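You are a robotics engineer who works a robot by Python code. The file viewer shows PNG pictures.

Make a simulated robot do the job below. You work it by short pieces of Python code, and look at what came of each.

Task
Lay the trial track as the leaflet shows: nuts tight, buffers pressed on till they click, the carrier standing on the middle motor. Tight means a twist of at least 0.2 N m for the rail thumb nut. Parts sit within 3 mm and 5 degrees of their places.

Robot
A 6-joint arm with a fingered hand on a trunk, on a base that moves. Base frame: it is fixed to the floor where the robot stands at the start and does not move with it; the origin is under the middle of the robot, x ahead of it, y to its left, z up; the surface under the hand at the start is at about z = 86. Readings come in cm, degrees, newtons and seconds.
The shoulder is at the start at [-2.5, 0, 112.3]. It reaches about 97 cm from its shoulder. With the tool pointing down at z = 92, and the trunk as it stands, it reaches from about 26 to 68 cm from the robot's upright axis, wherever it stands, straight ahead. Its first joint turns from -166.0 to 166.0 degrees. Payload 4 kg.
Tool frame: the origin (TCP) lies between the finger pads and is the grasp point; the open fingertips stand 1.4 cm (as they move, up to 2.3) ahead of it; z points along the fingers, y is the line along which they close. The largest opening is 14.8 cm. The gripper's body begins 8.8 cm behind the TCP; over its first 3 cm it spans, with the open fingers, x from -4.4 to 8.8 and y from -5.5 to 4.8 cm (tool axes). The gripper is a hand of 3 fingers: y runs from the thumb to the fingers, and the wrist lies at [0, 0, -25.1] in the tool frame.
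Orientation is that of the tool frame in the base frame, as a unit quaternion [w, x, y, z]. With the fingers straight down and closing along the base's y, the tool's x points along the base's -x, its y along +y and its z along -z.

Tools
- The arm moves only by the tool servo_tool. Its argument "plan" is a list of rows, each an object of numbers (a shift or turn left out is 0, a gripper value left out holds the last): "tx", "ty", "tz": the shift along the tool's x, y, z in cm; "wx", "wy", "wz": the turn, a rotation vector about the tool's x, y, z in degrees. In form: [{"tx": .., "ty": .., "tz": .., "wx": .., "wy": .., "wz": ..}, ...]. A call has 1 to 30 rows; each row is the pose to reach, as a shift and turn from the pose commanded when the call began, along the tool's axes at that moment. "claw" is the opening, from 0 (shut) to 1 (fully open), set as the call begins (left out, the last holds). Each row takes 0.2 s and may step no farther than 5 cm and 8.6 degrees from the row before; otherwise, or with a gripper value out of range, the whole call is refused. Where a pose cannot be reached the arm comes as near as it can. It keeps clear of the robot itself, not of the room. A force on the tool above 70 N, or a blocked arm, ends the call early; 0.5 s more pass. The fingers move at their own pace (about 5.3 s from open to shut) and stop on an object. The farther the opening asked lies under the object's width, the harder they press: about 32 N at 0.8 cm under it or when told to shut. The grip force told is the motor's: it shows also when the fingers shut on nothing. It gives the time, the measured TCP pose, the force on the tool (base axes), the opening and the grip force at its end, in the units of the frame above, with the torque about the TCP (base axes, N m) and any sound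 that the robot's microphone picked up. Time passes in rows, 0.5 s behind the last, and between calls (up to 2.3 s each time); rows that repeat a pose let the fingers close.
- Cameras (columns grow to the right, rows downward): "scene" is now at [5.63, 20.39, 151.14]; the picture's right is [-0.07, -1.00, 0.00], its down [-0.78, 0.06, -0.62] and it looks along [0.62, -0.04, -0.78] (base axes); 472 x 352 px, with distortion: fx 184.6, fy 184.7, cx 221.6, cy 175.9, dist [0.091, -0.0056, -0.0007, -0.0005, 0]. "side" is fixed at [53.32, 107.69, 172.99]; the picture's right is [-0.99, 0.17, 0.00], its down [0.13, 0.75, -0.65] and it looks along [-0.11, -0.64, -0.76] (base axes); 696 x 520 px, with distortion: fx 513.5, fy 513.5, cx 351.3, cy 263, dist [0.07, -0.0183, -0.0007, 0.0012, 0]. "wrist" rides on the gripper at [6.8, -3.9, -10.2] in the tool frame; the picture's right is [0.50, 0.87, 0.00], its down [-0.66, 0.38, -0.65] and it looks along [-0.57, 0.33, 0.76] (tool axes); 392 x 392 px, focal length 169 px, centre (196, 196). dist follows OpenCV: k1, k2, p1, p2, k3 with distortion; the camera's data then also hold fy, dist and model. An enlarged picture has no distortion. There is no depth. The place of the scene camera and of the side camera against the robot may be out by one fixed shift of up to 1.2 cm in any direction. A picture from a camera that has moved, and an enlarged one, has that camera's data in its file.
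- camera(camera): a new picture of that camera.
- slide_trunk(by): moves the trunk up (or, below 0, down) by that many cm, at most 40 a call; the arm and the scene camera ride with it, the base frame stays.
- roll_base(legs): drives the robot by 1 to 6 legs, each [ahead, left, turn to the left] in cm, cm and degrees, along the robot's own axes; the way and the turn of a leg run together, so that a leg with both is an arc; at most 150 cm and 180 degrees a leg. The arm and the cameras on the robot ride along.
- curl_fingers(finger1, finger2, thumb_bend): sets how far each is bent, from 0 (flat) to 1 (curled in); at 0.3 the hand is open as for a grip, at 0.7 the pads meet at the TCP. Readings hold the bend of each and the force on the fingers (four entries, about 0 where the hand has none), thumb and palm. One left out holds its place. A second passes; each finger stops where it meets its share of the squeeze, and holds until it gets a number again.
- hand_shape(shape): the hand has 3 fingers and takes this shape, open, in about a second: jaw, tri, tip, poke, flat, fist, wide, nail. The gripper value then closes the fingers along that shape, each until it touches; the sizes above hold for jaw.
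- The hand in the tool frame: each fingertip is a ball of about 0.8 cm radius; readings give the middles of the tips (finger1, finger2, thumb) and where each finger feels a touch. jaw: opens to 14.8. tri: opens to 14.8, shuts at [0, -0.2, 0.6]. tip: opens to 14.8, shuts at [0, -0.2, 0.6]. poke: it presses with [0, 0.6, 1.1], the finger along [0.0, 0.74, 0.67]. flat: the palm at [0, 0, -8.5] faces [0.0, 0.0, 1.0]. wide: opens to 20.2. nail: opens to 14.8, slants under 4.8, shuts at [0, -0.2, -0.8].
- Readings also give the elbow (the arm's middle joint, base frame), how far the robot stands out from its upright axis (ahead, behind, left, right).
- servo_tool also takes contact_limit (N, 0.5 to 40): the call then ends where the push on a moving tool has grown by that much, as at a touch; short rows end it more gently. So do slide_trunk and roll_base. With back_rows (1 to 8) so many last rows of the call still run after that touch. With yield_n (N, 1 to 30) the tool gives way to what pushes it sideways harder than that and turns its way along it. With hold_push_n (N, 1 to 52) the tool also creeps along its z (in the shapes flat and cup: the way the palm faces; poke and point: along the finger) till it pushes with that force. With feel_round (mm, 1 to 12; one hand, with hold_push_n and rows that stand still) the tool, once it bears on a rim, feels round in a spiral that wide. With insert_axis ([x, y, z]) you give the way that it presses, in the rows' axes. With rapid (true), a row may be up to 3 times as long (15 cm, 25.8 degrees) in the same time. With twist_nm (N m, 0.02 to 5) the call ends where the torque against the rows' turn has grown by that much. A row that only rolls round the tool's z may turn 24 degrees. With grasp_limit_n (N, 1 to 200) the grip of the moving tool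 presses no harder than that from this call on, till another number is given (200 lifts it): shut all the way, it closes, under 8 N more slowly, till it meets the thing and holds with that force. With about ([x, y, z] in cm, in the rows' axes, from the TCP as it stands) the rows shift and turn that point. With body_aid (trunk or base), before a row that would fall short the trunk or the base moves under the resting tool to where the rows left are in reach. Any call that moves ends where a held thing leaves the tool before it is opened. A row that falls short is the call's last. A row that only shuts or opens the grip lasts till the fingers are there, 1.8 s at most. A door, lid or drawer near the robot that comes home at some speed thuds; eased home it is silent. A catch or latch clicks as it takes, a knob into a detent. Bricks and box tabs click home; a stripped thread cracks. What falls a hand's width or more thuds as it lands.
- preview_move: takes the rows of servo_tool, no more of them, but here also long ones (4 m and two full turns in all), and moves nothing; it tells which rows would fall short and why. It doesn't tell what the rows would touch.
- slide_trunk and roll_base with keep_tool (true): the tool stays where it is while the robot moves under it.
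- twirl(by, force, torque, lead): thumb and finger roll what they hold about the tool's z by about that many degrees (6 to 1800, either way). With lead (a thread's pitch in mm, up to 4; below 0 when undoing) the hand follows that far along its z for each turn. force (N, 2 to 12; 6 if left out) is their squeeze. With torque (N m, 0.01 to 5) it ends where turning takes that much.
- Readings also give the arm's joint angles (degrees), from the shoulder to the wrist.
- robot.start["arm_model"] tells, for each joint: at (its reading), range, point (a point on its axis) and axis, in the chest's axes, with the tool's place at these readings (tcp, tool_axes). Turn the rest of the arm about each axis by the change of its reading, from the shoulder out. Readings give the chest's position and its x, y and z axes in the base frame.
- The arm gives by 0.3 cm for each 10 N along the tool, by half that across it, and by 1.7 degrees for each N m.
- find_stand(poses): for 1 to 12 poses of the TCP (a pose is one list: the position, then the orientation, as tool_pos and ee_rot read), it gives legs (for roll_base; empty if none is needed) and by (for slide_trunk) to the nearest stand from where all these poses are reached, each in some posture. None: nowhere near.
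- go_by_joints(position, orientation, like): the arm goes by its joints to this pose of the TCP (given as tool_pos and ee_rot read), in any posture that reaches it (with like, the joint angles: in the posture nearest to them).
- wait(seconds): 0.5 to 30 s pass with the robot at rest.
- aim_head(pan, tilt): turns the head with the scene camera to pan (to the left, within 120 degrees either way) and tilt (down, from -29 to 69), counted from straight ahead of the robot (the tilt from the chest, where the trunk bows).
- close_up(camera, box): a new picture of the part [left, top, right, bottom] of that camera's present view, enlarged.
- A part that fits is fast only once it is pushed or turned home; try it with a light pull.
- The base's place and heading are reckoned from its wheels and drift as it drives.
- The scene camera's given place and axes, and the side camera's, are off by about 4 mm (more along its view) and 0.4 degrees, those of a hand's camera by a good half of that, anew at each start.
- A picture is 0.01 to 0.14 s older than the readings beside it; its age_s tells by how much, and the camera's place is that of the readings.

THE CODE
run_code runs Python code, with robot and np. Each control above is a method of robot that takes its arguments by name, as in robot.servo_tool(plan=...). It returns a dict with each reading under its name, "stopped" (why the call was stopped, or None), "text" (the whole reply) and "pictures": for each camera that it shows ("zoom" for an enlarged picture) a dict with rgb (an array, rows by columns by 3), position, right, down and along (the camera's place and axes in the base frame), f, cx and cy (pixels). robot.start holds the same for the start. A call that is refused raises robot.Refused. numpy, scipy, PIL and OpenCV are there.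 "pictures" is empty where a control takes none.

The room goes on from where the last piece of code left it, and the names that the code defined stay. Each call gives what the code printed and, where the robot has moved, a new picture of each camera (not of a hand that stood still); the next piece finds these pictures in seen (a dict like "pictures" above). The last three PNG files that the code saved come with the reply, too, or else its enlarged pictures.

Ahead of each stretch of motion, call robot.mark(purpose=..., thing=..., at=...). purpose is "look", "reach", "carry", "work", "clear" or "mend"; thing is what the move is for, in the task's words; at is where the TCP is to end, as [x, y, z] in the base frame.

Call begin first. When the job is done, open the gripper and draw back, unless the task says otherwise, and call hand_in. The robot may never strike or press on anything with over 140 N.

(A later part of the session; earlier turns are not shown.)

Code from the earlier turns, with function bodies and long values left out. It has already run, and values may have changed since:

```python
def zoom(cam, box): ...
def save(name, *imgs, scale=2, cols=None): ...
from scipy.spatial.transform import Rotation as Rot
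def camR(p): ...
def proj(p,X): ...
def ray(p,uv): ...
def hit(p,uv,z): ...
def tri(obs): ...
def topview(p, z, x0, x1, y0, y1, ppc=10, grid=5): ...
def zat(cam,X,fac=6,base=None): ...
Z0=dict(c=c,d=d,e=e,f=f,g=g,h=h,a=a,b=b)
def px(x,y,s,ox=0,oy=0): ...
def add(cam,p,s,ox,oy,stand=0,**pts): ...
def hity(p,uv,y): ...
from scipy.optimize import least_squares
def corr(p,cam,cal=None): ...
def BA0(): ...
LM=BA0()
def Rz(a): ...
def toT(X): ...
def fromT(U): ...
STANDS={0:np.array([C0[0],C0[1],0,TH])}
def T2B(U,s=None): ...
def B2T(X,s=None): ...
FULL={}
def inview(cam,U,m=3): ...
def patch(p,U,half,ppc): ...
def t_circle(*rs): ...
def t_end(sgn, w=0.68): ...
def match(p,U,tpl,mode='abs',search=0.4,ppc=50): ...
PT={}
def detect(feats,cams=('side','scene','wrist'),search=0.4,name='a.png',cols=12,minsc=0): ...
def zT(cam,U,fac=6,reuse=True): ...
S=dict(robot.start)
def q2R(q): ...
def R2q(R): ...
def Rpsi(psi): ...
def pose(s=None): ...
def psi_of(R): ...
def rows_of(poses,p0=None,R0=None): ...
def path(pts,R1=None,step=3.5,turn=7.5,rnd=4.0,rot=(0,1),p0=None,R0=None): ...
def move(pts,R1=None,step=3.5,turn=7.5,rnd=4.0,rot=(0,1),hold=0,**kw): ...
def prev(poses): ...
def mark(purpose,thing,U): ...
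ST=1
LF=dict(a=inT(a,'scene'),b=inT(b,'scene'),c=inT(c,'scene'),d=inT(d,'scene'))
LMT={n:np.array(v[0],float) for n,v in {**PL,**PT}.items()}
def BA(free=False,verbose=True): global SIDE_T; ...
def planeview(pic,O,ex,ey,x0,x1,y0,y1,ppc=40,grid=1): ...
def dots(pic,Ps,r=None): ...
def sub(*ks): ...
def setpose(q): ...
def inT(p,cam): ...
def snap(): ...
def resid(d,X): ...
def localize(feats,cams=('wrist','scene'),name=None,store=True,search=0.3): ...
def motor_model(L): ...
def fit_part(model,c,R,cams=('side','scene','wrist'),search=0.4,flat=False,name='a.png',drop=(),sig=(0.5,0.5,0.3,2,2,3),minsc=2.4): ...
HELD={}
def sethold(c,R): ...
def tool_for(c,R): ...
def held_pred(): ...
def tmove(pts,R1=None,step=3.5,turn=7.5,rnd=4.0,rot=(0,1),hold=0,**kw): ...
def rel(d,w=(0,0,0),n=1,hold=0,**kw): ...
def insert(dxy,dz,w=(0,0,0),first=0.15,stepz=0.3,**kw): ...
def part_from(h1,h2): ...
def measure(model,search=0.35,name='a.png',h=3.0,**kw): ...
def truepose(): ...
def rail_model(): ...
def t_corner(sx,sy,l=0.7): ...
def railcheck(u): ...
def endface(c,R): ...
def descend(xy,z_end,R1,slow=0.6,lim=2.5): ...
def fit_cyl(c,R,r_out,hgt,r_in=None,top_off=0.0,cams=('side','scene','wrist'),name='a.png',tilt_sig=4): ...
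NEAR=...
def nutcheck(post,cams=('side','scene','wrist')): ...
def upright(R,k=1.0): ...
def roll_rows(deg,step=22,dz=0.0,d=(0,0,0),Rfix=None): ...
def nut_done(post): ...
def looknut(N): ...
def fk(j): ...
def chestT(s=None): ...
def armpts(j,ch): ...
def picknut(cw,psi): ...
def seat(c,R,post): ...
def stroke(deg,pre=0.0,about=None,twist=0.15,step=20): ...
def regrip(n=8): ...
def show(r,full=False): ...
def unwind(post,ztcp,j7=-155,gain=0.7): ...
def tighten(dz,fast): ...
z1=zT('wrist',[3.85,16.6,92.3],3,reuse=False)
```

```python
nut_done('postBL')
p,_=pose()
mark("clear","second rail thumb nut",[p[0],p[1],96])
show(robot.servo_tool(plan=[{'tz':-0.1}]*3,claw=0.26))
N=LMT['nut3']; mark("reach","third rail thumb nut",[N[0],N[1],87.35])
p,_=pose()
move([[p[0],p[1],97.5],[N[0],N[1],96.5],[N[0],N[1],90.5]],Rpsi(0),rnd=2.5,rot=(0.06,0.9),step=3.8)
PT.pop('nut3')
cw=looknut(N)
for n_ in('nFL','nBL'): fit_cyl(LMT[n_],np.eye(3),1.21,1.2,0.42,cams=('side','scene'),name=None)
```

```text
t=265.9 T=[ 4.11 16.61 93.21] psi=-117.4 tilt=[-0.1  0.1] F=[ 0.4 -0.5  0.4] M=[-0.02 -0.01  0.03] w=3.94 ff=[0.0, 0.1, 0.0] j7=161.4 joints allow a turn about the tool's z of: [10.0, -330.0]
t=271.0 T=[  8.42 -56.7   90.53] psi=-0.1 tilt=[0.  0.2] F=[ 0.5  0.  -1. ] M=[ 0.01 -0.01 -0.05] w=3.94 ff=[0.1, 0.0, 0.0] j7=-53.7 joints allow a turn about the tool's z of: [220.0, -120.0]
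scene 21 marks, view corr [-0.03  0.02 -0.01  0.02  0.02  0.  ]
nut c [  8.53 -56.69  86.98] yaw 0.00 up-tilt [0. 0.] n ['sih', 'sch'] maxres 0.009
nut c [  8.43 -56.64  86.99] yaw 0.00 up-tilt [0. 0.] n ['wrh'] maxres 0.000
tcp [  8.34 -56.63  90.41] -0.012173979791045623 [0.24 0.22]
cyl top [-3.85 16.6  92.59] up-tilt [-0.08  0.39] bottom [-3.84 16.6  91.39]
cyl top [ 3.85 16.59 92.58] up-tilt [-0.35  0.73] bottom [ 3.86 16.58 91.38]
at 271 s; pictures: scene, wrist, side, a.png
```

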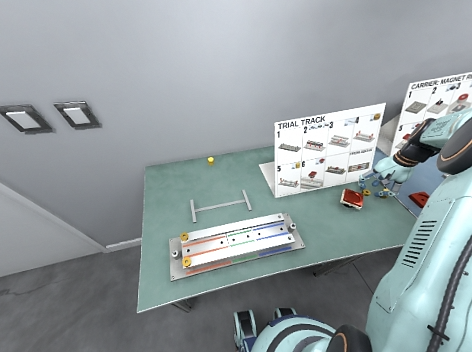

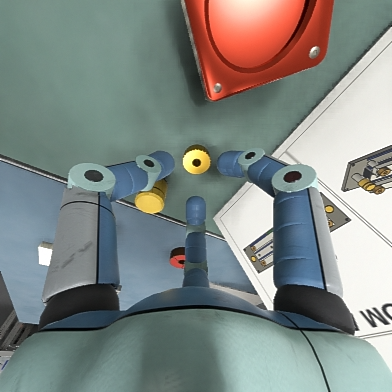

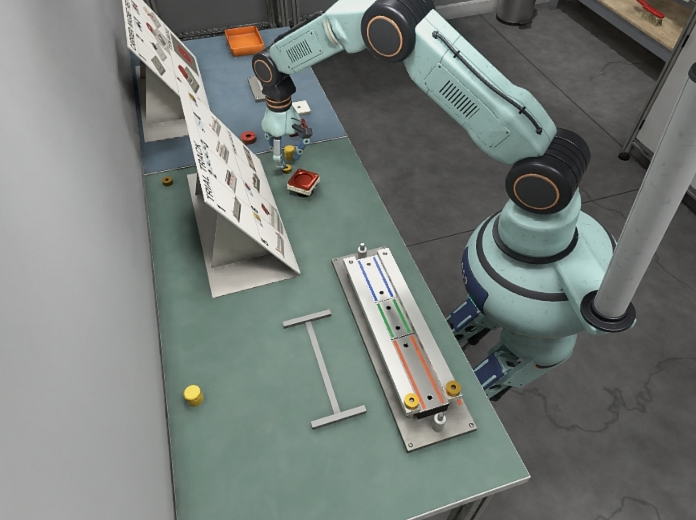

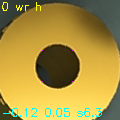

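```python
LF['above']=inT(zoom('wrist',[240,195,360,290]),'wrist'); LF['final']=inT(zoom('wrist',[325,135,392,205]),'wrist'); LF['carrier']=inT(zoom('wrist',[175,0,345,120]),'wrist')
LF['above_sc']=zT('scene',[17.5,-57,91.5],6,reuse=False); LF['six_sc']=zT('scene',[18,-37,92.5],6,reuse=False)
picknut(cw,0)
Pst=LMT['postFR']; Rt=Rpsi(135); pt=Pst+[0,0,1.2+0.7]-Rt@HELD['t']; p,_=truepose()
mark("carry","third rail thumb nut",pt-[0,0,0.96])
tmove([[p[0],p[1],96.5],[pt[0],pt[1],96.5],pt],Rt,rnd=3.0,step=3.5,turn=8.4,rot=(0.16,0.97))
c2,R2=nutcheck('postFR')
```

```text
t=273.3 T=[  8.57 -56.67  87.6 ] psi=-0.0 tilt=[ 0.1 -0.4] F=[ 0.1 -0.1  1. ] M=[0.05 0.   0.02] w=3.96 ff=[0.5, 0.1, 0.0] j7=-53.4 touch: [[2.38, 1.01, 1.51], -, -] | joints allow a turn about the tool's z of: [220.0, -120.0] | stopped in row 6: the force on the tool changed by as much as was asked; th
nut c [  8.4  -56.63  86.99] yaw 0.00 up-tilt [0. 0.] n ['wrh'] maxres 0.000
held at [-0.01  0.    0.48]
[  8.4  -56.61  87.47]
t=275.0 T=[  8.58 -56.67  87.56] psi=-0.0 tilt=[-0.1 -0.4] F=[ 0.7 -0.6 -0.6] M=[ 0.    0.01 -0.01] w=2.19 ff=[5.9, 6.0, 6.5] j7=-53.3 touch: [[1.05, 0.51, 0.55], [-1.0, 0.47, 0.46], [-0.01, -1.22, 0.44]] | joints allow a turn about the tool's z of: [220.0, -120.0]
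nut c [  8.34 -56.65  86.99] yaw 0.00 up-tilt [0. 0.] n ['wrh'] maxres 0.000
held at [-0.03 -0.06  0.44]
t=279.9 T=[ -3.65 -16.42  94.57] psi=134.9 tilt=[-0.4 -0.1] F=[ 0.4 -0.9 -0.5] M=[0.03 0.01 0.01] w=2.27 ff=[6.3, 6.2, 7.7] j7=-150.5 touch: [[1.14, 0.4, 0.45], [-1.1, 0.39, 0.5], [-0.04, -1.35, 0.51]] | joints allow a turn about the tool's z of: [320.0, -20.0]
wrist 11 marks, view corr [-0.06 -0.07 -0.11  0.03  0.   -0.01]
scene 16 marks, view corr [-0.01  0.01 -0.    0.01 -0.01 -0.01]
cyl top [ -3.72 -16.69  94.01] up-tilt [ 1.69 -1.47] bottom [ -3.75 -16.66  92.81]
held at [ 0.02 -0.15  0.37]
bottom - stud tip [ 0.1  -0.06  0.65] tcp [ -3.81 -16.57  94.38] tool tilt [-0.47  0.02]
at 280 s; pictures: scene, wrist, side, a.png
```

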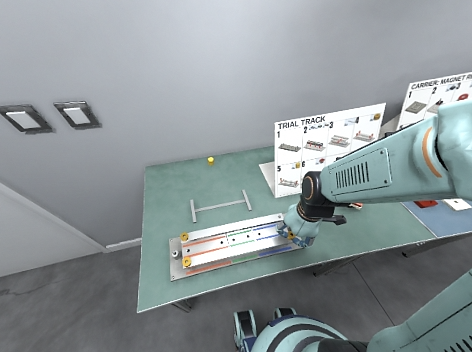

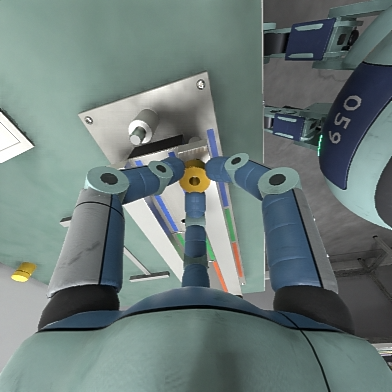

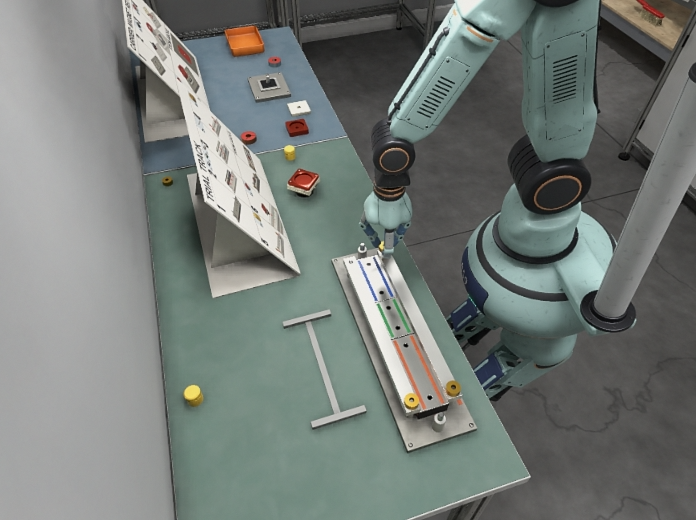

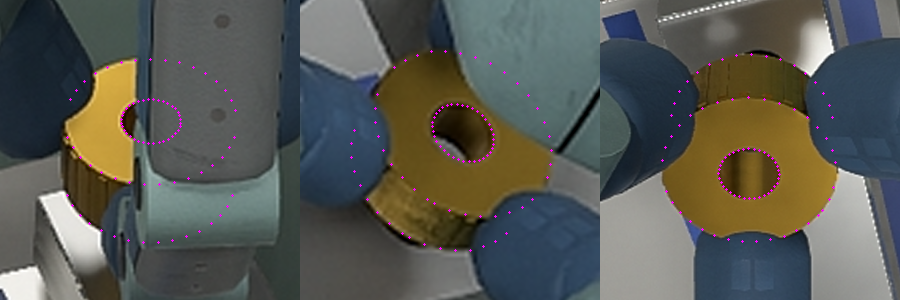

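```python
_show=show
def show(r,full=False):
    r=dict(r); r['text']='\n'.join(l for l in r['text'].split('\n') if not l.startswith('joints allow')); return _show(r,full)
c2,R2=seat(c2,R2,'postFR')
assert abs(c2[2]-93.1)<0.07
print(robot.preview_move(plan=roll_rows(305,step=20,dz=0.5))['text'])
mark("work","third rail thumb nut",[-3.85,-16.6,93.05])
stroke(305,pre=0.08,about=HELD['t'],step=18)
assert not S['stopped']
unwind('postFR',93.3)
c2,R2=nutcheck('postFR')
```

```text
t=281.8 T=[ -3.77 -16.48  93.8 ] psi=134.7 tilt=[-0.5 -0. ] F=[-0.5  0.7 -1.9] M=[ 0.03  0.01 -0.02] w=2.27 ff=[5.6, 5.8, 7.4] j7=-150.6 touch: [[1.07, 0.43, 0.46], [-1.1, 0.4, 0.46], [0.02, -1.13, 0.49]] | stopped in row 7: the force on the tool changed by as much as was asked; th
wrist 11 marks, view corr [ 0.05 -0.   -0.09  0.05 -0.02  0.08]
scene 16 marks, view corr [ 0.    0.01  0.    0.01 -0.01 -0.01]
cyl top [ -3.84 -16.6   93.09] up-tilt [-0.1  -0.34] bottom [ -3.83 -16.6   91.89]
held at [ 0.01 -0.11  0.41]
bottom - stud tip [ 0.02  0.01 -0.27] tcp [ -3.9  -16.52  93.5 ] tool tilt [-0.45  0.04]
every row is in reach
fingertips at the last pose, as now bent (base frame): [[33.5, 35.8, 92.6], [32.6, 38.6, 92.6], [35.5, 38.0, 92.6]]
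t=285.9 T=[ -3.82 -16.57  93.66] psi=-170.0 tilt=[-0.3 -0.2] F=[-2.6  1.4  0.2] M=[0.04 0.04 0.03] w=2.18 ff=[5.8, 6.5, 6.6] j7=153.8 touch: [[1.16, 0.36, 0.5], [-1.14, 0.36, 0.57], [-0.01, -1.22, 0.47]]
t=287.1 T=[ -3.66 -16.65  93.55] psi=-169.8 tilt=[-0.3 -0.2] F=[ 0.3 -0.9 -0.7] M=[ 0.01 -0.    0.  ] w=3.31 ff=[0.0, 0.0, 0.1] j7=153.7 
wrist 6 marks, view corr [ 0.12 -0.04 -0.11 -0.06 -0.07  0.08]
tcp [ -3.9  -16.66  93.31] shift [-0.04 -0.04  0.01]
t=290.7 T=[ -3.81 -16.64  93.56] psi=139.0 tilt=[-0.3  0. ] F=[-0.7  0.1  0.2] M=[-0.    0.04  0.01] w=3.36 ff=[0.0, 0.0, 0.0] j7=-155.2 
wrist 12 marks, view corr [-0.06 -0.17 -0.02 -0.07  0.01 -0.02]
scene 16 marks, view corr [-0.   -0.01 -0.   -0.   -0.   -0.02]
cyl top [ -3.84 -16.6   92.99] up-tilt [-0.12 -0.36] bottom [ -3.84 -16.59  91.79]
held at [-0.04  0.01  0.32]
bottom - stud tip [ 0.01  0.01 -0.37] tcp [ -3.86 -16.63  93.31] tool tilt [-0.44  0.01]
at 291 s; pictures: scene, wrist, side, a.png
```

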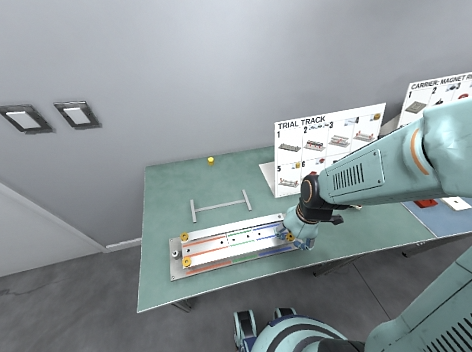

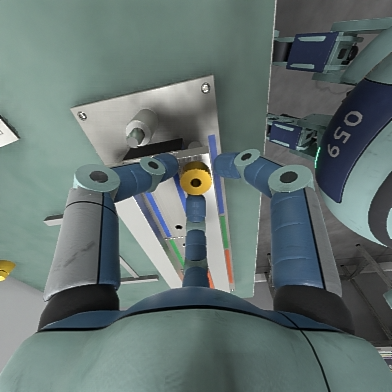

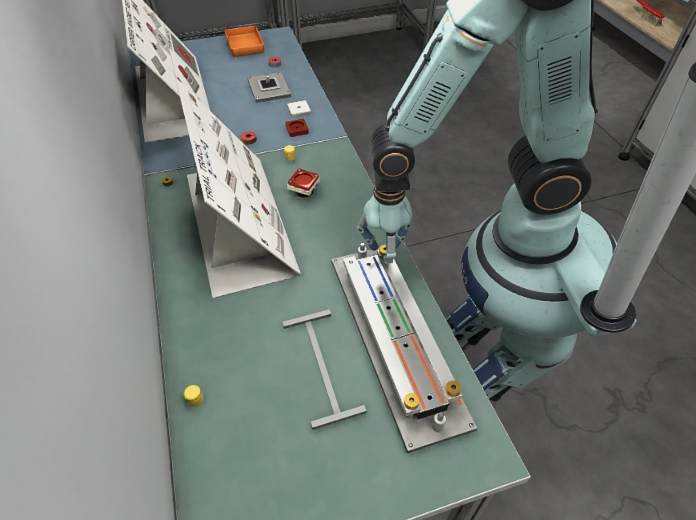

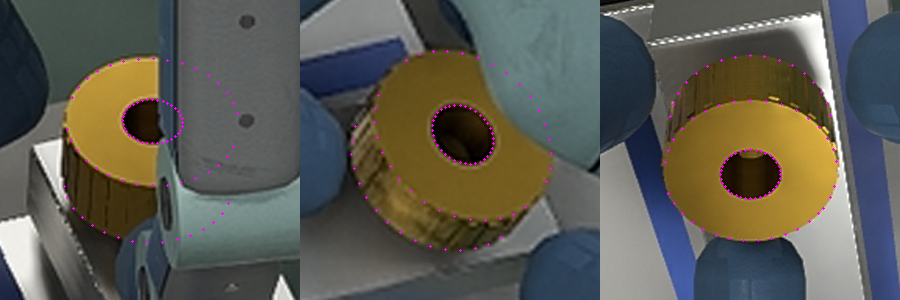

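```python
def stroke(deg,pre=0.0,about=None,twist=0.15,step=20,follow=1.0):
    rows=roll_rows(deg,step=step,dz=follow*0.125*deg/360)
    for r_ in rows: r_['tz']=round(r_['tz']+pre,3)
    kw=dict(about=[float(x) for x in about]) if about is not None else {}
    return show(robot.servo_tool(plan=rows,twist_nm=twist,**kw))
def rundown(post):
    for zt,fo in((93.24,1),(93.2,0.7),(93.16,0.4)):
        regrip(); stroke(160-S['joint angles'][6],follow=fo)
        assert not S['stopped']
        unwind(post,zt,j7=-160)
    return nutcheck(post)
def tighten(dz,fast):
    show(robot.servo_tool(plan=[dict(tz=float(dz))]*6,claw=0.0,grasp_limit_n=20))
    a=[0]; room=165-S['joint angles'][6]
    while len(a)<=30 and a[-1]+5<room: a.append(a[-1]+(min(20,7*len(a)) if a[-1]<fast-15 else 5))
    return show(robot.servo_tool(plan=[dict(wz=float(x),tz=round(min(0.03,0.125*x/360),3)) for x in a[1:]],twist_nm=0.29))
c2,R2=rundown('postFR')
assert 92.62<c2[2]<92.70
tighten(np.clip(truepose()[0][2]-93.14,-0.1,0.1),205)
```

```text
t=291.9 T=[ -3.8  -16.62  93.56] psi=138.7 tilt=[-0.2 -0.1] F=[-0.   1.9 -0.3] M=[ 0.04 -0.01 -0.01] w=1.86 ff=[4.5, 5.5, 4.8] j7=-154.9 touch: [[1.03, 0.54, 0.56], [-1.11, 0.55, 0.64], [0.11, -1.08, 0.62]]
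t=296.1 T=[ -3.8  -16.62  93.47] psi=-176.6 tilt=[-0.2 -0.1] F=[0.2 4.6 0. ] M=[ 0.07 -0.03  0.05] w=1.92 ff=[5.7, 9.1, 8.7] j7=159.6 touch: [[1.03, 0.49, 0.49], [-1.06, 0.58, 0.56], [0.19, -1.17, 0.68]]
t=297.4 T=[ -3.8  -16.63  93.46] psi=-176.6 tilt=[-0.2  0.1] F=[ 0.2  0.5 -0.2] M=[-0.02 -0.02 -0.03] w=3.18 ff=[0.0, 0.0, 0.1] j7=159.8 
wrist 7 marks, view corr [ 0.05  0.04 -0.06  0.02  0.12 -0.04]
tcp [ -3.88 -16.69  93.18] shift [-0.06 -0.03 -0.06]
t=301.1 T=[ -3.73 -16.67  93.55] psi=144.0 tilt=[-0.4 -0.2] F=[-0.7  0.3  0.2] M=[-0.01  0.02 -0.04] w=3.21 ff=[0.1, 0.0, 0.1] j7=-160.2 
t=302.1 T=[ -3.74 -16.63  93.52] psi=143.7 tilt=[-0.4 -0.2] F=[-0.4  1.1 -0.1] M=[ 0.02 -0.01 -0.02] w=1.87 ff=[4.8, 5.7, 4.5] j7=-160.0 touch: [[1.15, 0.49, 0.63], [-1.06, 0.5, 0.64], [0.01, -1.06, 0.59]]
t=306.2 T=[ -3.89 -16.56  93.47] psi=-176.5 tilt=[-0.3 -0.1] F=[ 0.6  0.4 -0.3] M=[ 0.02 -0.    0.03] w=1.91 ff=[5.6, 6.7, 8.4] j7=160.9 touch: [[1.09, 0.43, 0.62], [-1.06, 0.53, 0.7], [-0.05, -1.17, 0.57]]
t=307.2 T=[ -3.9  -16.57  93.5 ] psi=-176.2 tilt=[-0.3 -0.1] F=[-0.9  0.2  0. ] M=[-0.05  0.01  0.04] w=3.36 ff=[0.1, 0.0, 0.1] j7=160.8 
wrist 7 marks, view corr [ 0.    0.1   0.06  0.08 -0.05  0.06]
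tcp [ -3.92 -16.62  93.2 ] shift [-0.01 -0.05  0.  ]
t=310.8 T=[ -3.87 -16.48  93.35] psi=144.5 tilt=[-0.4 -0.3] F=[ 0.3 -0.   0. ] M=[-0.   -0.02  0.  ] w=3.37 ff=[0.0, 0.0, 0.0] j7=-160.1 
t=312.2 T=[ -3.89 -16.45  93.32] psi=144.4 tilt=[-0.4 -0.2] F=[-1.   0.9 -0.5] M=[ 0.02 -0.    0.01] w=1.87 ff=[4.7, 5.7, 5.1] j7=-159.9 touch: [[1.06, 0.49, 0.58], [-1.04, 0.5, 0.54], [0.01, -1.2, 0.58]]
t=316.3 T=[ -3.82 -16.53  93.28] psi=-175.6 tilt=[-0.5  0.2] F=[-2.7  0.1 -0.3] M=[-0.03  0.01  0.05] w=1.86 ff=[5.7, 8.5, 6.3] j7=159.0 touch: [[1.13, 0.49, 0.55], [-1.01, 0.56, 0.52], [0.03, -1.22, 0.59]]
t=317.3 T=[ -3.73 -16.6   93.43] psi=-175.6 tilt=[-0.3  0. ] F=[ 0.6 -0.5 -0.2] M=[-0.03 -0.02 -0.01] w=3.19 ff=[0.1, 0.1, 0.1] j7=158.9 
wrist 7 marks, view corr [-0.02  0.06 -0.05  0.05  0.    0.04]
tcp [ -3.81 -16.64  93.18] shift [-0.03  0.02  0.02]
t=320.9 T=[ -3.81 -16.41  93.37] psi=143.9 tilt=[-0.2 -0.2] F=[-0.3  0.9  0.4] M=[-0.01  0.02  0.01] w=3.21 ff=[0.0, 0.0, 0.0] j7=-159.2 
wrist 12 marks, view corr [-0.03 -0.08  0.06  0.02 -0.15  0.11]
scene 16 marks, view corr [ 0.   -0.   -0.   -0.   -0.   -0.01]
cyl top [ -3.84 -16.6   92.66] up-tilt [-0.37  0.23] bottom [ -3.83 -16.61  91.46]
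held at [ 0.02 -0.04  0.49]
bottom - stud tip [ 0.02 -0.   -0.7 ] tcp [ -3.85 -16.56  93.15] tool tilt [-0.22 -0.17]
t=322.8 T=[ -3.71 -16.47  93.37] psi=143.4 tilt=[-0.1 -0.4] F=[-0.  -0.2 -0.6] M=[0.   0.01 0.  ] w=1.73 ff=[13.4, 11.9, 13.5] j7=-158.9 touch: [[1.12, 0.61, 0.58], [-0.94, 0.5, 0.61], [0.05, -1.19, 0.58]]
t=327.9 T=[ -4.08 -16.29  93.26] psi=-91.8 tilt=[ 0.3 -0.3] F=[-0.7  2.8  0.1] M=[-0.04 -0.19  0.17] w=1.76 ff=[25.6, 16.2, 17.6] j7=75.9 touch: [[1.49, 0.61, 1.01], [-0.99, 0.31, 0.32], [0.1, -1.02, 0.5]] | stopped in row 19: the torque grew by the amount asked; the commanded pose
at 328 s; pictures: scene, wrist, side, a.png
```

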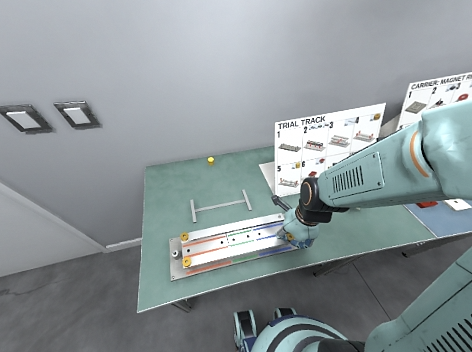

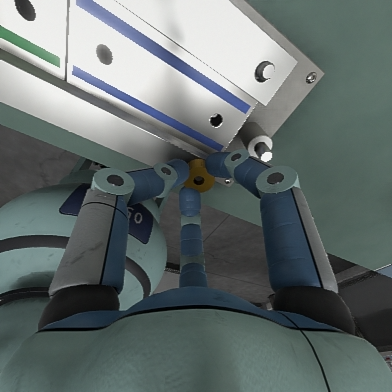

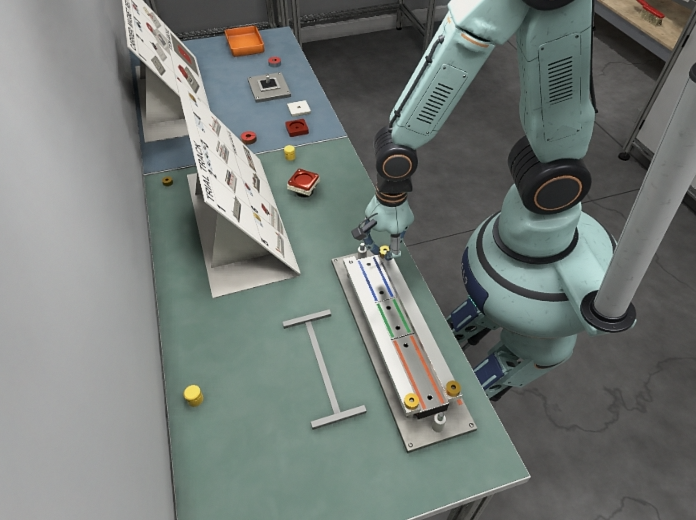

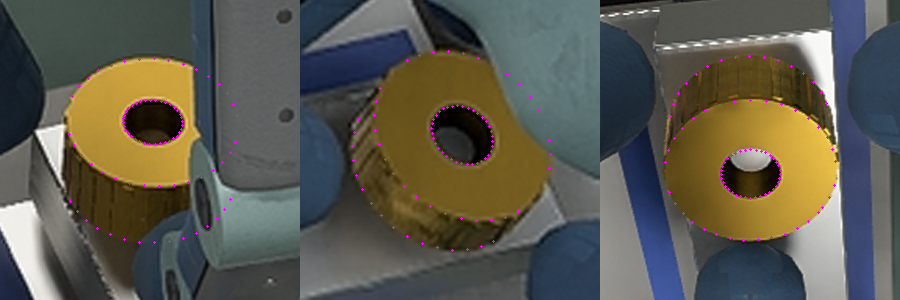

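```python
mark("mend","third rail thumb nut",[-3.85,-16.6,93.14])
unwind('postFR',93.14,j7=45,gain=0.9)
c2,R2=nutcheck('postFR')
mark("work","third rail thumb nut",[-3.85,-16.6,93.12])
show(robot.servo_tool(plan=[dict(tz=float(np.clip(truepose()[0][2]-93.13,-0.1,0.1)))]*6,claw=0.0,grasp_limit_n=18))
r=show(robot.servo_tool(plan=[dict(wz=4.0*k) for k in range(1,30)],twist_nm=0.3)); print(S['fingertips'])
```

```text
t=328.9 T=[ -3.97 -16.41  93.2 ] psi=-92.3 tilt=[ 0.1 -0.2] F=[0.4 0.4 0.3] M=[-0.01  0.02  0.02] w=3.33 ff=[0.1, 0.0, 0.1] j7=76.2 
wrist 7 marks, view corr [ 0.06 -0.01  0.01  0.03 -0.02  0.06]
tcp [ -3.97 -16.5   93.1 ] shift [ 0.11  0.08 -0.04]
t=329.7 T=[ -3.84 -16.56  93.49] psi=-61.0 tilt=[0.2 0. ] F=[0.4 0.2 0.2] M=[-0.02 -0.01 -0.02] w=3.35 ff=[0.0, 0.0, 0.0] j7=44.5 
wrist 5 marks, view corr [ 0.09 -0.03  0.06  0.    0.   -0.02]
scene 17 marks, view corr [-0.01 -0.01 -0.01 -0.01  0.   -0.02]
cyl top [ -3.85 -16.59  92.59] up-tilt [0.65 1.17] bottom [ -3.86 -16.62  91.39]
held at [-0.01 -0.02  0.61]
bottom - stud tip [-0.01 -0.02 -0.78] tcp [ -3.84 -16.61  93.19] tool tilt [ 0.28 -0.26]
t=331.9 T=[ -3.84 -16.56  93.22] psi=-61.1 tilt=[ 0.2 -0.1] F=[ 0.7 -0.  -0.2] M=[-0.01 -0.02  0.  ] w=2.17 ff=[10.9, 11.5, 10.5] j7=44.7 touch: [[0.98, 0.77, 0.58], [-1.03, 0.59, 0.54], [-0.07, -1.26, 0.46]]
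t=335.8 T=[ -3.99 -16.54  93.12] psi=-105.1 tilt=[-0.  -0.2] F=[-1.3 -4.7  0.3] M=[ 0.02 -0.03  0.32] w=2.02 ff=[16.3, 17.2, 19.3] j7=88.7 touch: [[0.85, 0.55, 0.46], [-0.72, 0.63, 0.52], [0.07, -1.32, 0.49]] | stopped in row 12: the torque grew by the amount asked; the commanded pose 
[[1.35, 0.97, 0.47], [-1.1, 0.97, 0.54], [0.05, -1.82, 0.51]]
at 336 s; pictures: scene, wrist, side, a.png
```

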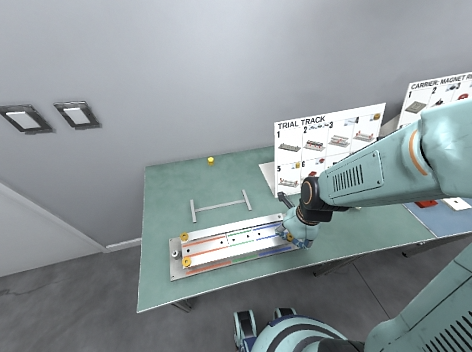

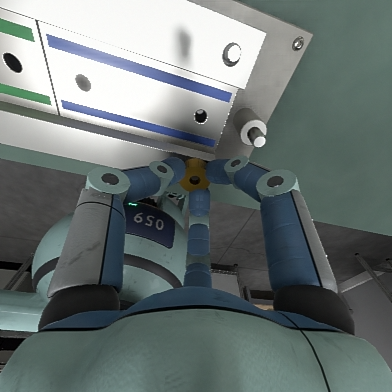

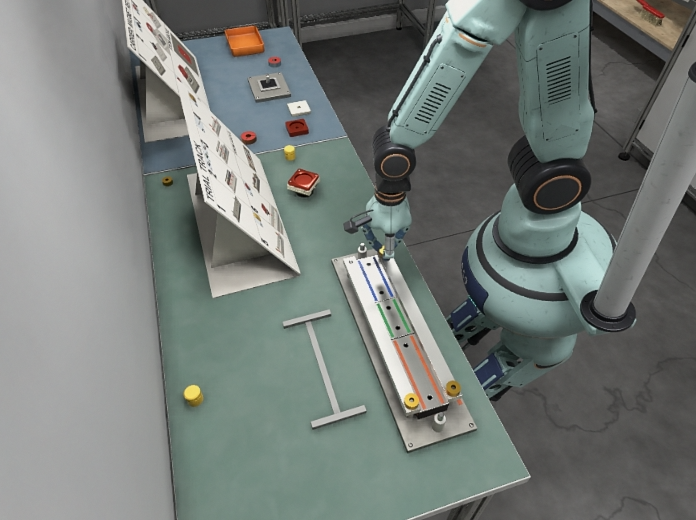

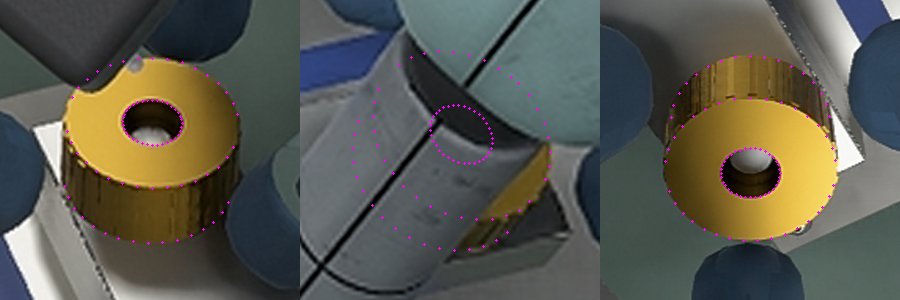

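```python
nut_done('postFR')
sa=inT(Z0['a'],'side'); sa1=inT(Z0['a1'],'side'); st_=inT(Z0['t'],'side')
BLf,BRf,TLf=[toT(LM[k]) for k in('lfBL','lfBR','lfTL')]; nL=np.cross(BRf-BLf,TLf-BLf); nL/=np.linalg.norm(nL)
def hitplane(p,uv,O,n): d=ray(p,uv)[0]; return p['position']+d*((O-p['position'])@n)/(d@n)
TRf=hitplane(LF['b'],px(1769,135,2,472),BLf,nL); print('leaflet',BLf,BRf,TLf,TRf,nL)
print('supports',hit(sa,px(489,583,1.4),86.1),hit(sa,px(438,345,1.4),86.1),hit(st_,px(652,1227,1.4,0,517),86.1),'base',hit(sa,px(492,682,1.4),86.0),hit(st_,px(583,1060,1.4,0,517),86.0))
print('table back corner',hit(st_,px(228,1075,1.4,0,517),85.78),'2nd base',hit(sa1,px(399,392,1.4),86.0))
snap(); z2=inT(zoom('scene',[365,85,450,165]),'scene'); z3=zT('side',[36,-72,108],5,reuse=False); save('a.png',z2['rgb'],z3['rgb'],scale=1.4)
for lg in([25.7,79.75,0],[38.79,-8.88,0],[39.81,-15.3,0],[49.43,-77.26,0],[19.48,83.04,0],[34.07,-12.95,0]): print(toT(lg))
print(S['stands out'],S['trunk travel left (down, up)'],chestT())
```

```text
leaflet [ 13.93 -20.84  86.39] [ 14.49 -62.76  86.26] [ 29.09 -20.67 112.23] [ 29.73 -62.74 112.23] [-0.86 -0.01  0.51]
supports [ 32.22 -28.99  86.1 ] [ 32.53 -53.99  86.1 ] [ 32.62 -54.06  86.1 ] base [ 33.23 -20.7   86.  ] [ 33.72 -62.62  86.  ]
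table back corner [ 44.28 -65.58  85.78] 2nd base [ 43.02 -80.54  86.  ]
[-5.52 27.14  0.  ]
[ -5.47 -62.45   0.  ]
[ -5.39 -68.95   0.  ]
[  -4.89 -131.65    0.  ]
[-11.2  31.3   0. ]
[-10.73 -65.79   0.  ]
[35.8, 28.0, 33.9, 26.0] [-27.3, 4.4] (array([-34.56,  -8.89, 112.91]), array([[ 0.98,  0.15,  0.13],
       [-0.15,  0.99, -0.02],
       [-0.13,  0.  ,  0.99]]))
at 336 s; pictures: a.png
```

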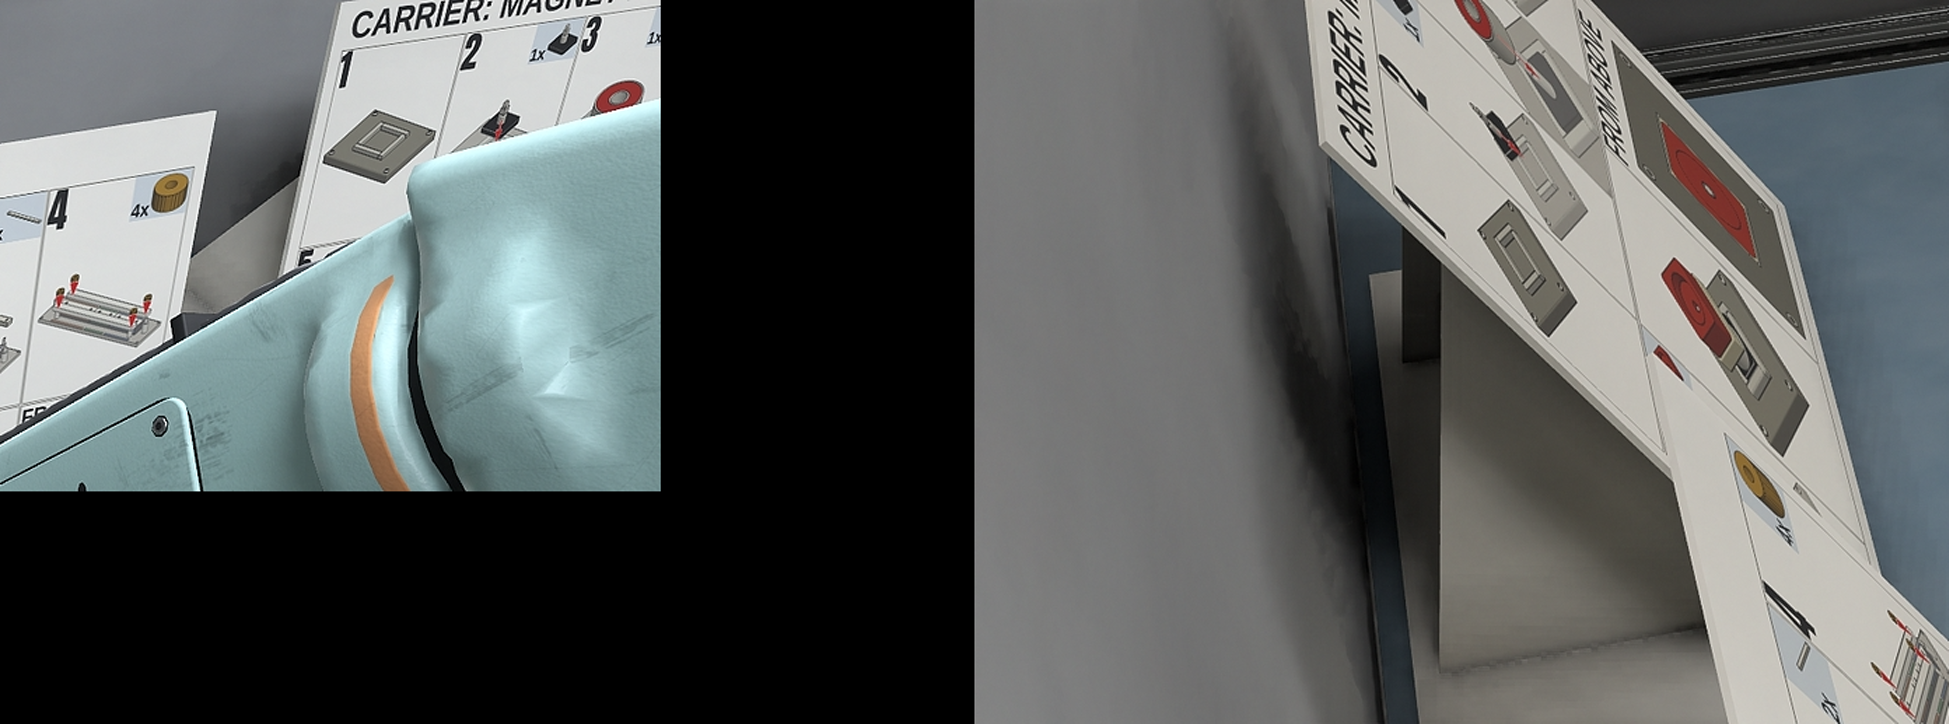

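```python
def ik(p,R,ch,j0):
    idx=[0,1,3,4,5,6]
    def res(x):
        j=np.zeros(7); j[idx]=x; _,_,t,Rt=armpts(j,ch); return np.r_[t-p,30*Rot.from_matrix(R.T@Rt).as_rotvec()]
    s=least_squares(res,np.array(j0)[idx]); j=np.zeros(7); j[idx]=s.x; return j,np.abs(s.fun).max()
EDGE=np.vstack([np.linspace(TRf,TLf,85),np.linspace(TRf,TLf,85)+[0.45,0,-0.25]])
def clearance(j,ch):
    pts,axs,t,R=armpts(j,ch); W=pts[5]; fx=-axs[4]; D=EDGE-W; s=np.clip(D@fx,0,34); 
    return np.linalg.norm(D-s[:,None]*fx,axis=1).min(),np.degrees(np.arcsin(fx[2]))
ch0=chestT(); b0=B2T([*S['robot x, y, heading'][:2],0])
for bu in(-26,-25,-24,-23,-22):
    for dz in(0,4):
        ch=(ch0[0]+[bu-b0[0],-64-b0[1],dz],ch0[1]); j,e=ik(np.array([38.65,-61.04,87.6]),Rpsi(0),ch,[-8,55,0,55,0,60,0]); print(bu,dz,j.round(0),round(e,3),np.round(clearance(j,ch),1))
print(robot.find_stand(poses=[[*map(float,T2B([38.65,-61.04,87.6])),*map(float,R2q(Rz(STANDS[ST][3])@Rpsi(0)))]])['text'])
z=zT('wrist',[-22,-10,20],2,reuse=False); save('a.png',z['rgb'],zT('side',[-25,-5,30],3,reuse=False)['rgb'],scale=1.3)
```

```text
-26 0 [-11.  56.   0.  56.  -2.  61.   3.] 0.0 [ 4.7 28.8]
-26 4 [-11.  59.   0.  55.  -2.  58.   3.] 0.0 [ 5.1 31.9]
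-25 0 [-11.  54.   0.  60.  -2.  59.   3.] 0.0 [ 5.  30.9]
-25 4 [-11.  57.   0.  59.  -2.  56.   3.] 0.0 [ 5.3 34.1]
-24 0 [-11.  52.   0.  63.  -2.  57.   4.] 0.0 [ 5.2 32.9]
-24 4 [-11.  56.   0.  63.  -2.  54.   4.] 0.0 [ 5.6 36.2]
-23 0 [-11.  50.   0.  67.  -2.  55.   4.] 0.0 [ 5.4 34.7]
-23 4 [-11.  54.   0.  67.  -2.  52.   4.] 0.0 [ 5.8 38.1]
-22 0 [-11.  49.   0.  70.  -2.  54.   4.] 0.0 [ 5.6 36.5]
-22 4 [-11.  52.   0.  70.  -2.  50.   4.] 0.0 [ 6.  39.9]
legs: [[30.0, -15.0, 0.0], [0.0, 0.0, 30.0]]
by: -20.0
at 336 s; pictures: scene, wrist, side, a.png
```

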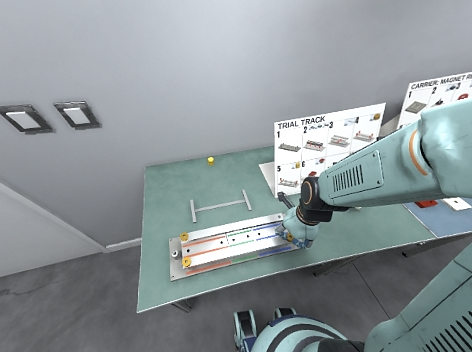

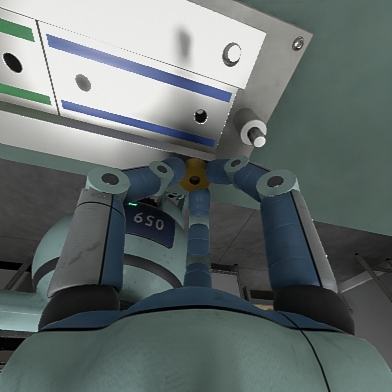

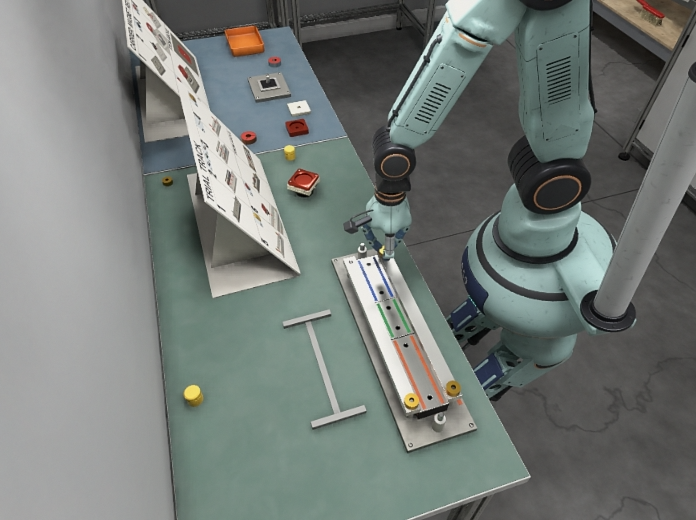

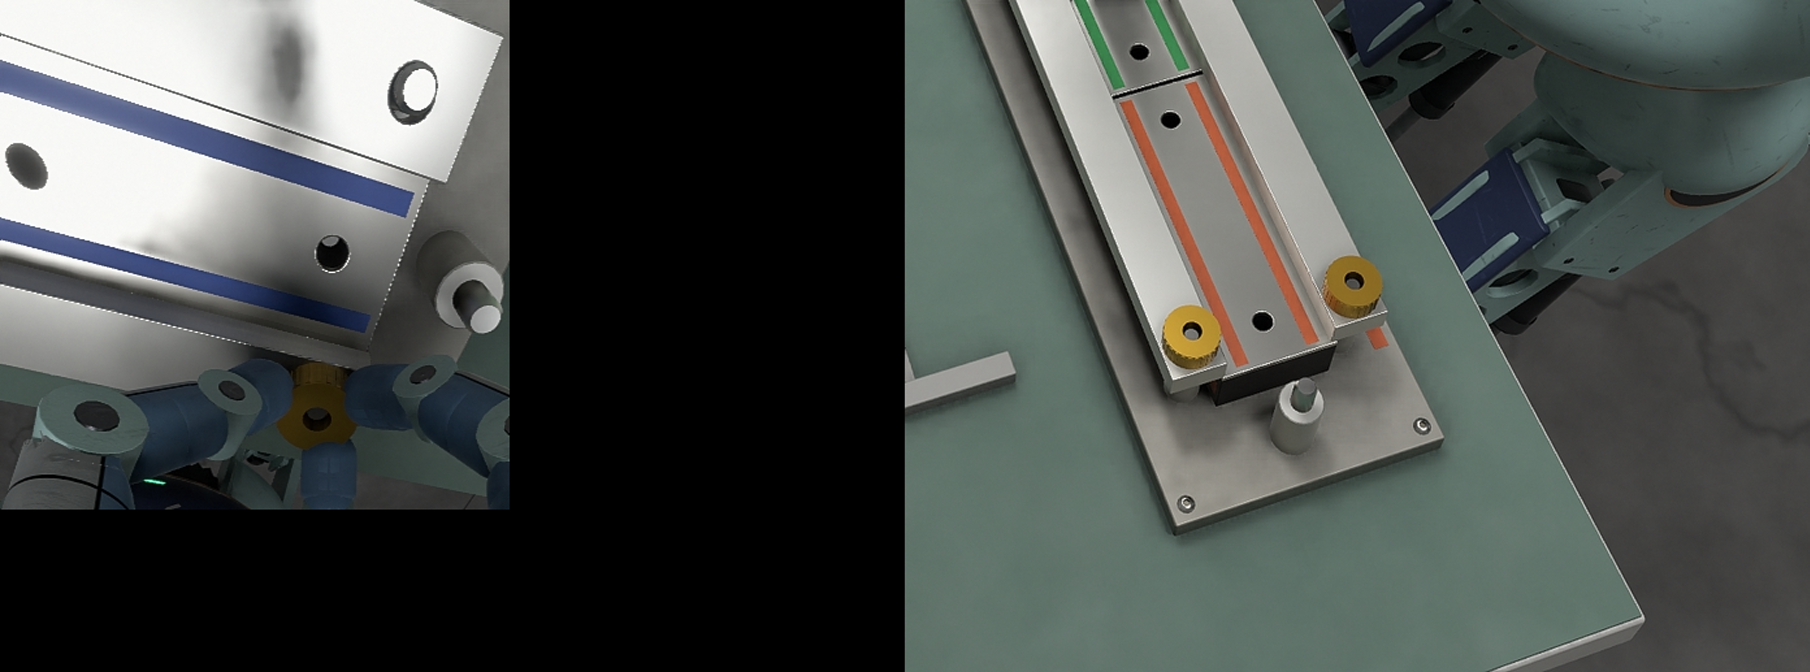

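```python
p,_=pose()
mark("clear","third rail thumb nut",[0,-12,104])
show(robot.servo_tool(plan=[{'tz':-0.1}]*3,claw=0.26))
p,_=pose()
move([[p[0],p[1],97],[0,-12,104]],Rpsi(-65),rnd=2,rot=(0.2,1))
N=LMT['nut4']; mark("reach","fourth rail thumb nut",[N[0],N[1],87.35])
tb=T2B([-23.5,-63.2,0]); d=tb[:2]-np.array(S['robot x, y, heading'][:2]); print(d)
show(robot.roll_base(legs=[[float(d[0]),float(d[1]),0]])); print(S['robot x, y, heading'],tb,S['stands out'])
STANDS[2]=STANDS[1].copy(); ST=2
snap()
D=detect(sub('sOL','sGL','sBR','bh+','gh+','oh-','nFR','nFL','nBL'),cams=('scene',),search=1.3)
```

```text
t=337.6 T=[ -3.81 -16.6   93.25] psi=-105.2 tilt=[ 0.1 -0. ] F=[-0.2 -0.3 -0.6] M=[-0.01 -0.03  0.04] w=3.96 ff=[0.0, 0.0, 0.0] j7=88.8 
t=339.8 T=[  0.05 -11.97 104.16] psi=-65.3 tilt=[-0.1 -0.4] F=[-0.4 -0.4 -0.3] M=[-0.   -0.01 -0.05] w=3.94 ff=[0.0, 0.0, 0.1] j7=61.7 
[ 13.53 -52.4 ]
t=347.2 T=[  3.21 -44.89 104.16] psi=-65.1 tilt=[-0.2 -0.3] F=[-0.7 -0.6 -0.3] M=[-0.03  0.01 -0.01] w=3.94 ff=[0.0, 0.1, 0.1] j7=61.8 stops so far: 1 | stopped in leg 1: the robot was blocked (the scanner: something stands in t
[16.15, 8.47, -0.3] [ 21.32 -11.65  -0.15] [35.9, 28.0, 34.0, 26.0]
at 347 s; pictures: scene, wrist, side, a.png
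```

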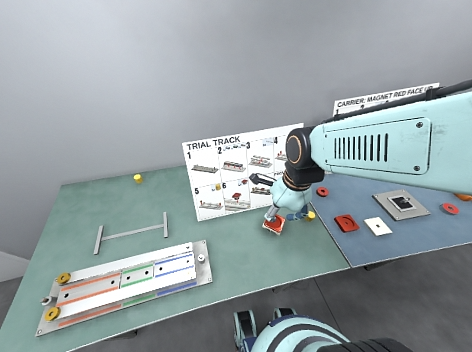

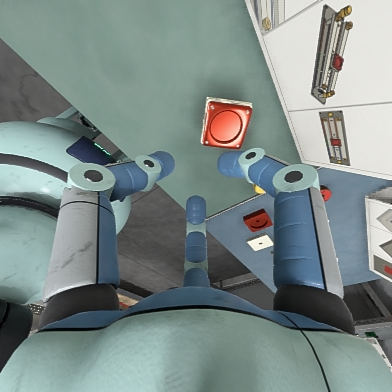

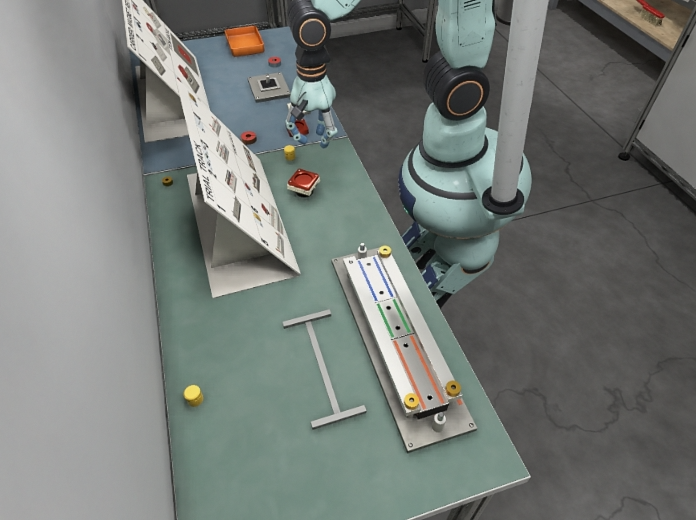

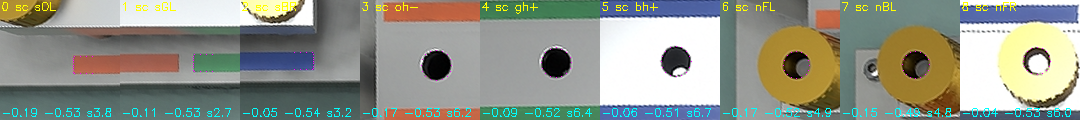

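```python
print(S['stopped']); print([l for l in S['text'].split('\n') if 'sound' in l or 'stop' in l])
def fit_stand(D):
    def res(x):
        STANDS[ST][[0,1,3]]=x; r=[]
        for d in D: setpose(d['p']); r+=list(resid(d,LMT[d['n']]))
        return r
    s=least_squares(res,STANDS[ST][[0,1,3]].copy(),loss='soft_l1',f_scale=0.03); print('stand',STANDS[ST],'max res',np.abs(res(s.x)).max())
fit_stand(D); snap()
print('base',B2T([*S['robot x, y, heading'][:2],0]))
z1=zT('scene',[-10,-50,30],2.2,reuse=False); z2=inT(zoom('wrist',[0,110,220,330]),'wrist'); z3=zT('side',[-22,-42,50],3,reuse=False)
save('a.png',z1['rgb'],z2['rgb'],z3['rgb'],scale=0.95)
bx=np.array(S['robot x, y, heading'][:2])
for lg in([-5.47,-62.45,0],[-5.39,-68.95,0]): print('leg in robot axes',T2B(lg)[:2]-bx,np.linalg.norm(T2B(lg)[:2]-bx))
```

```text
stopped in leg 1: the robot was blocked (the scanner: something stands in the base's way); the commanded pose is now the measured one
['stops so far: 1', "stopped in leg 1: the robot was blocked (the scanner: something stands in the base's way); the commanded pose is now the measured one"]
stand [35.12 53.82 -0.15  8.77] max res 0.020646887482335785
base [-25.66 -41.93   0.15]
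leg in robot axes [ 23.08 -17.2 ] 28.784295806908496
leg in robot axes [ 24.15 -23.61] 33.77508364086139
at 347 s; pictures: a.png
```

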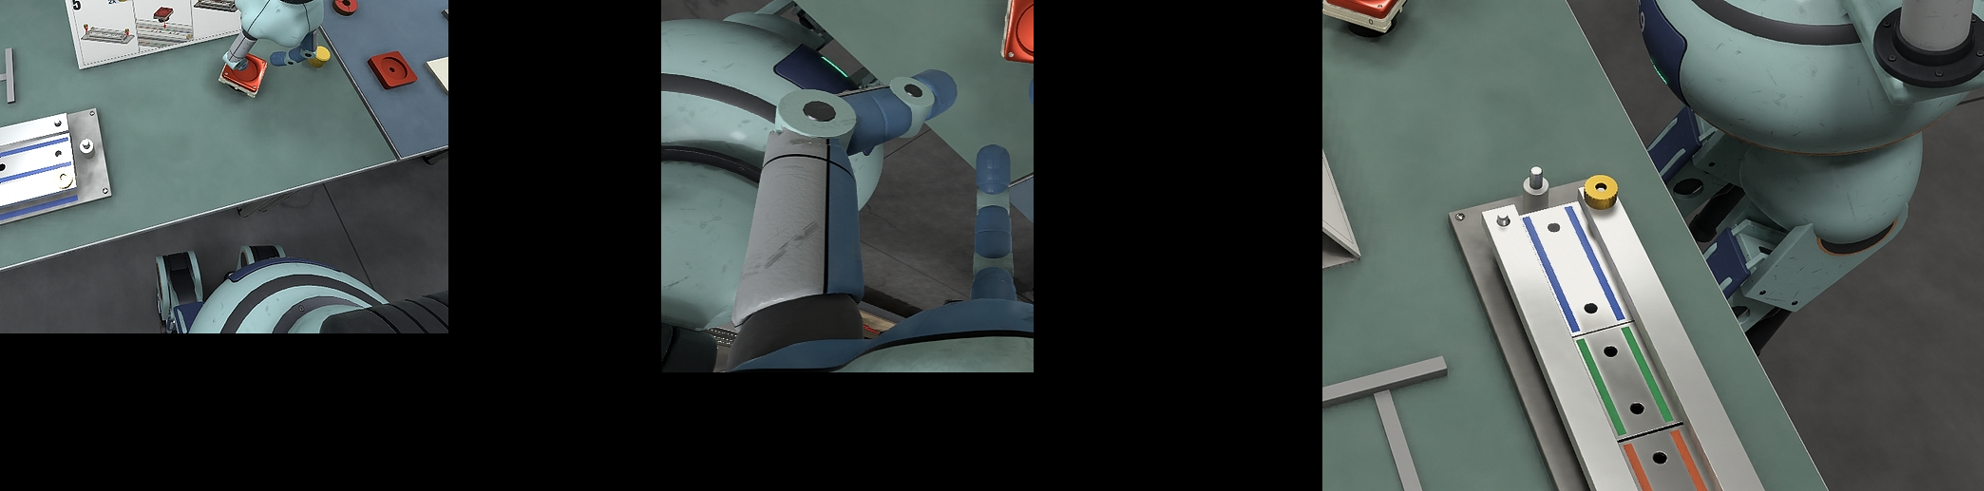

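```python
z1=zT('scene',[-15,-42,83],4,reuse=False); z3=zT('side',[-15,-42,83],5,reuse=False)
save('a.png',topview(z1,83,-26,-6,-56,-30,ppc=20,grid=2),topview(z3,83,-26,-6,-56,-30,ppc=20,grid=2),topview(FULL['wrist'],83,-26,-6,-56,-30,ppc=20,grid=2),scale=1)
def boxclear(j,ch):
    pts,axs,t,R=armpts(j,ch); W=pts[5]; fx=-axs[4]; sd=axs[5]; dn=np.cross(sd,fx); D=EDGE-W
    q=np.c_[np.maximum(np.abs(D@fx-14)-10,0),np.maximum(np.abs(D@sd)-2.85,0),np.maximum(np.abs(D@dn)-3.4,0)]
    return np.linalg.norm(q,axis=1).min()
ch0=chestT(); b0=B2T([*S['robot x, y, heading'][:2],0])
for bu,bv in((-25.66,-41.9),(-23,-38.5),(-22,-37.4),(-21,-36.3),(-21,-33),(-20,-35.8)):
    for dz in(0,4):
        ch=(ch0[0]+[bu-b0[0],bv-b0[1],dz],ch0[1]); j,e=ik(np.array([38.65,-61.04,87.6]),Rpsi(0),ch,[8,55,0,55,0,60,0]); print(bu,bv,dz,j.round(0),round(e,3),np.round(clearance(j,ch),1),round(boxclear(j,ch),2))
```

```text
-25.66 -41.9 0 [  7.  62.   0.  42.   1.  68. -16.] 0.0 [ 3.8 21.6] 0.15
-25.66 -41.9 4 [  7.  66.   0.  41.   1.  65. -16.] 0.0 [ 4.3 24.6] 0.54
-23 -38.5 0 [ 11.  58.   0.  50.   2.  64. -20.] 0.0 [ 4.5 25.9] 0.71
-23 -38.5 4 [ 11.  62.   0.  49.   2.  61. -20.] 0.0 [ 4.9 29. ] 1.06
-22 -37.4 0 [ 12.  57.   0.  53.   2.  63. -21.] 0.0 [ 4.7 27.3] 0.87
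-22 -37.4 4 [ 12.  61.   0.  52.   2.  60. -21.] 0.0 [ 5.1 30.4] 1.24
-21 -36.3 0 [ 13.  56.   0.  55.   2.  61. -23.] 0.0 [ 4.9 28.5] 1.02
-21 -36.3 4 [ 13.  60.   0.  55.   2.  58. -23.] 0.0 [ 5.3 31.7] 1.38
-21 -33 0 [ 16.  59.   0.  49.   2.  65. -25.] 0.0 [ 4.6 25.4] 0.67
-21 -33 4 [ 15.  62.   0.  49.   2.  62. -25.] 0.0 [ 5.  28.5] 1.04
-20 -35.8 0 [ 14.  54.   0.  58.   2.  60. -23.] 0.0 [ 5.2 30.2] 1.2
-20 -35.8 4 [ 14.  58.   0.  58.   2.  57. -23.] 0.0 [ 5.5 33.4] 1.55
at 347 s; pictures: a.png
```

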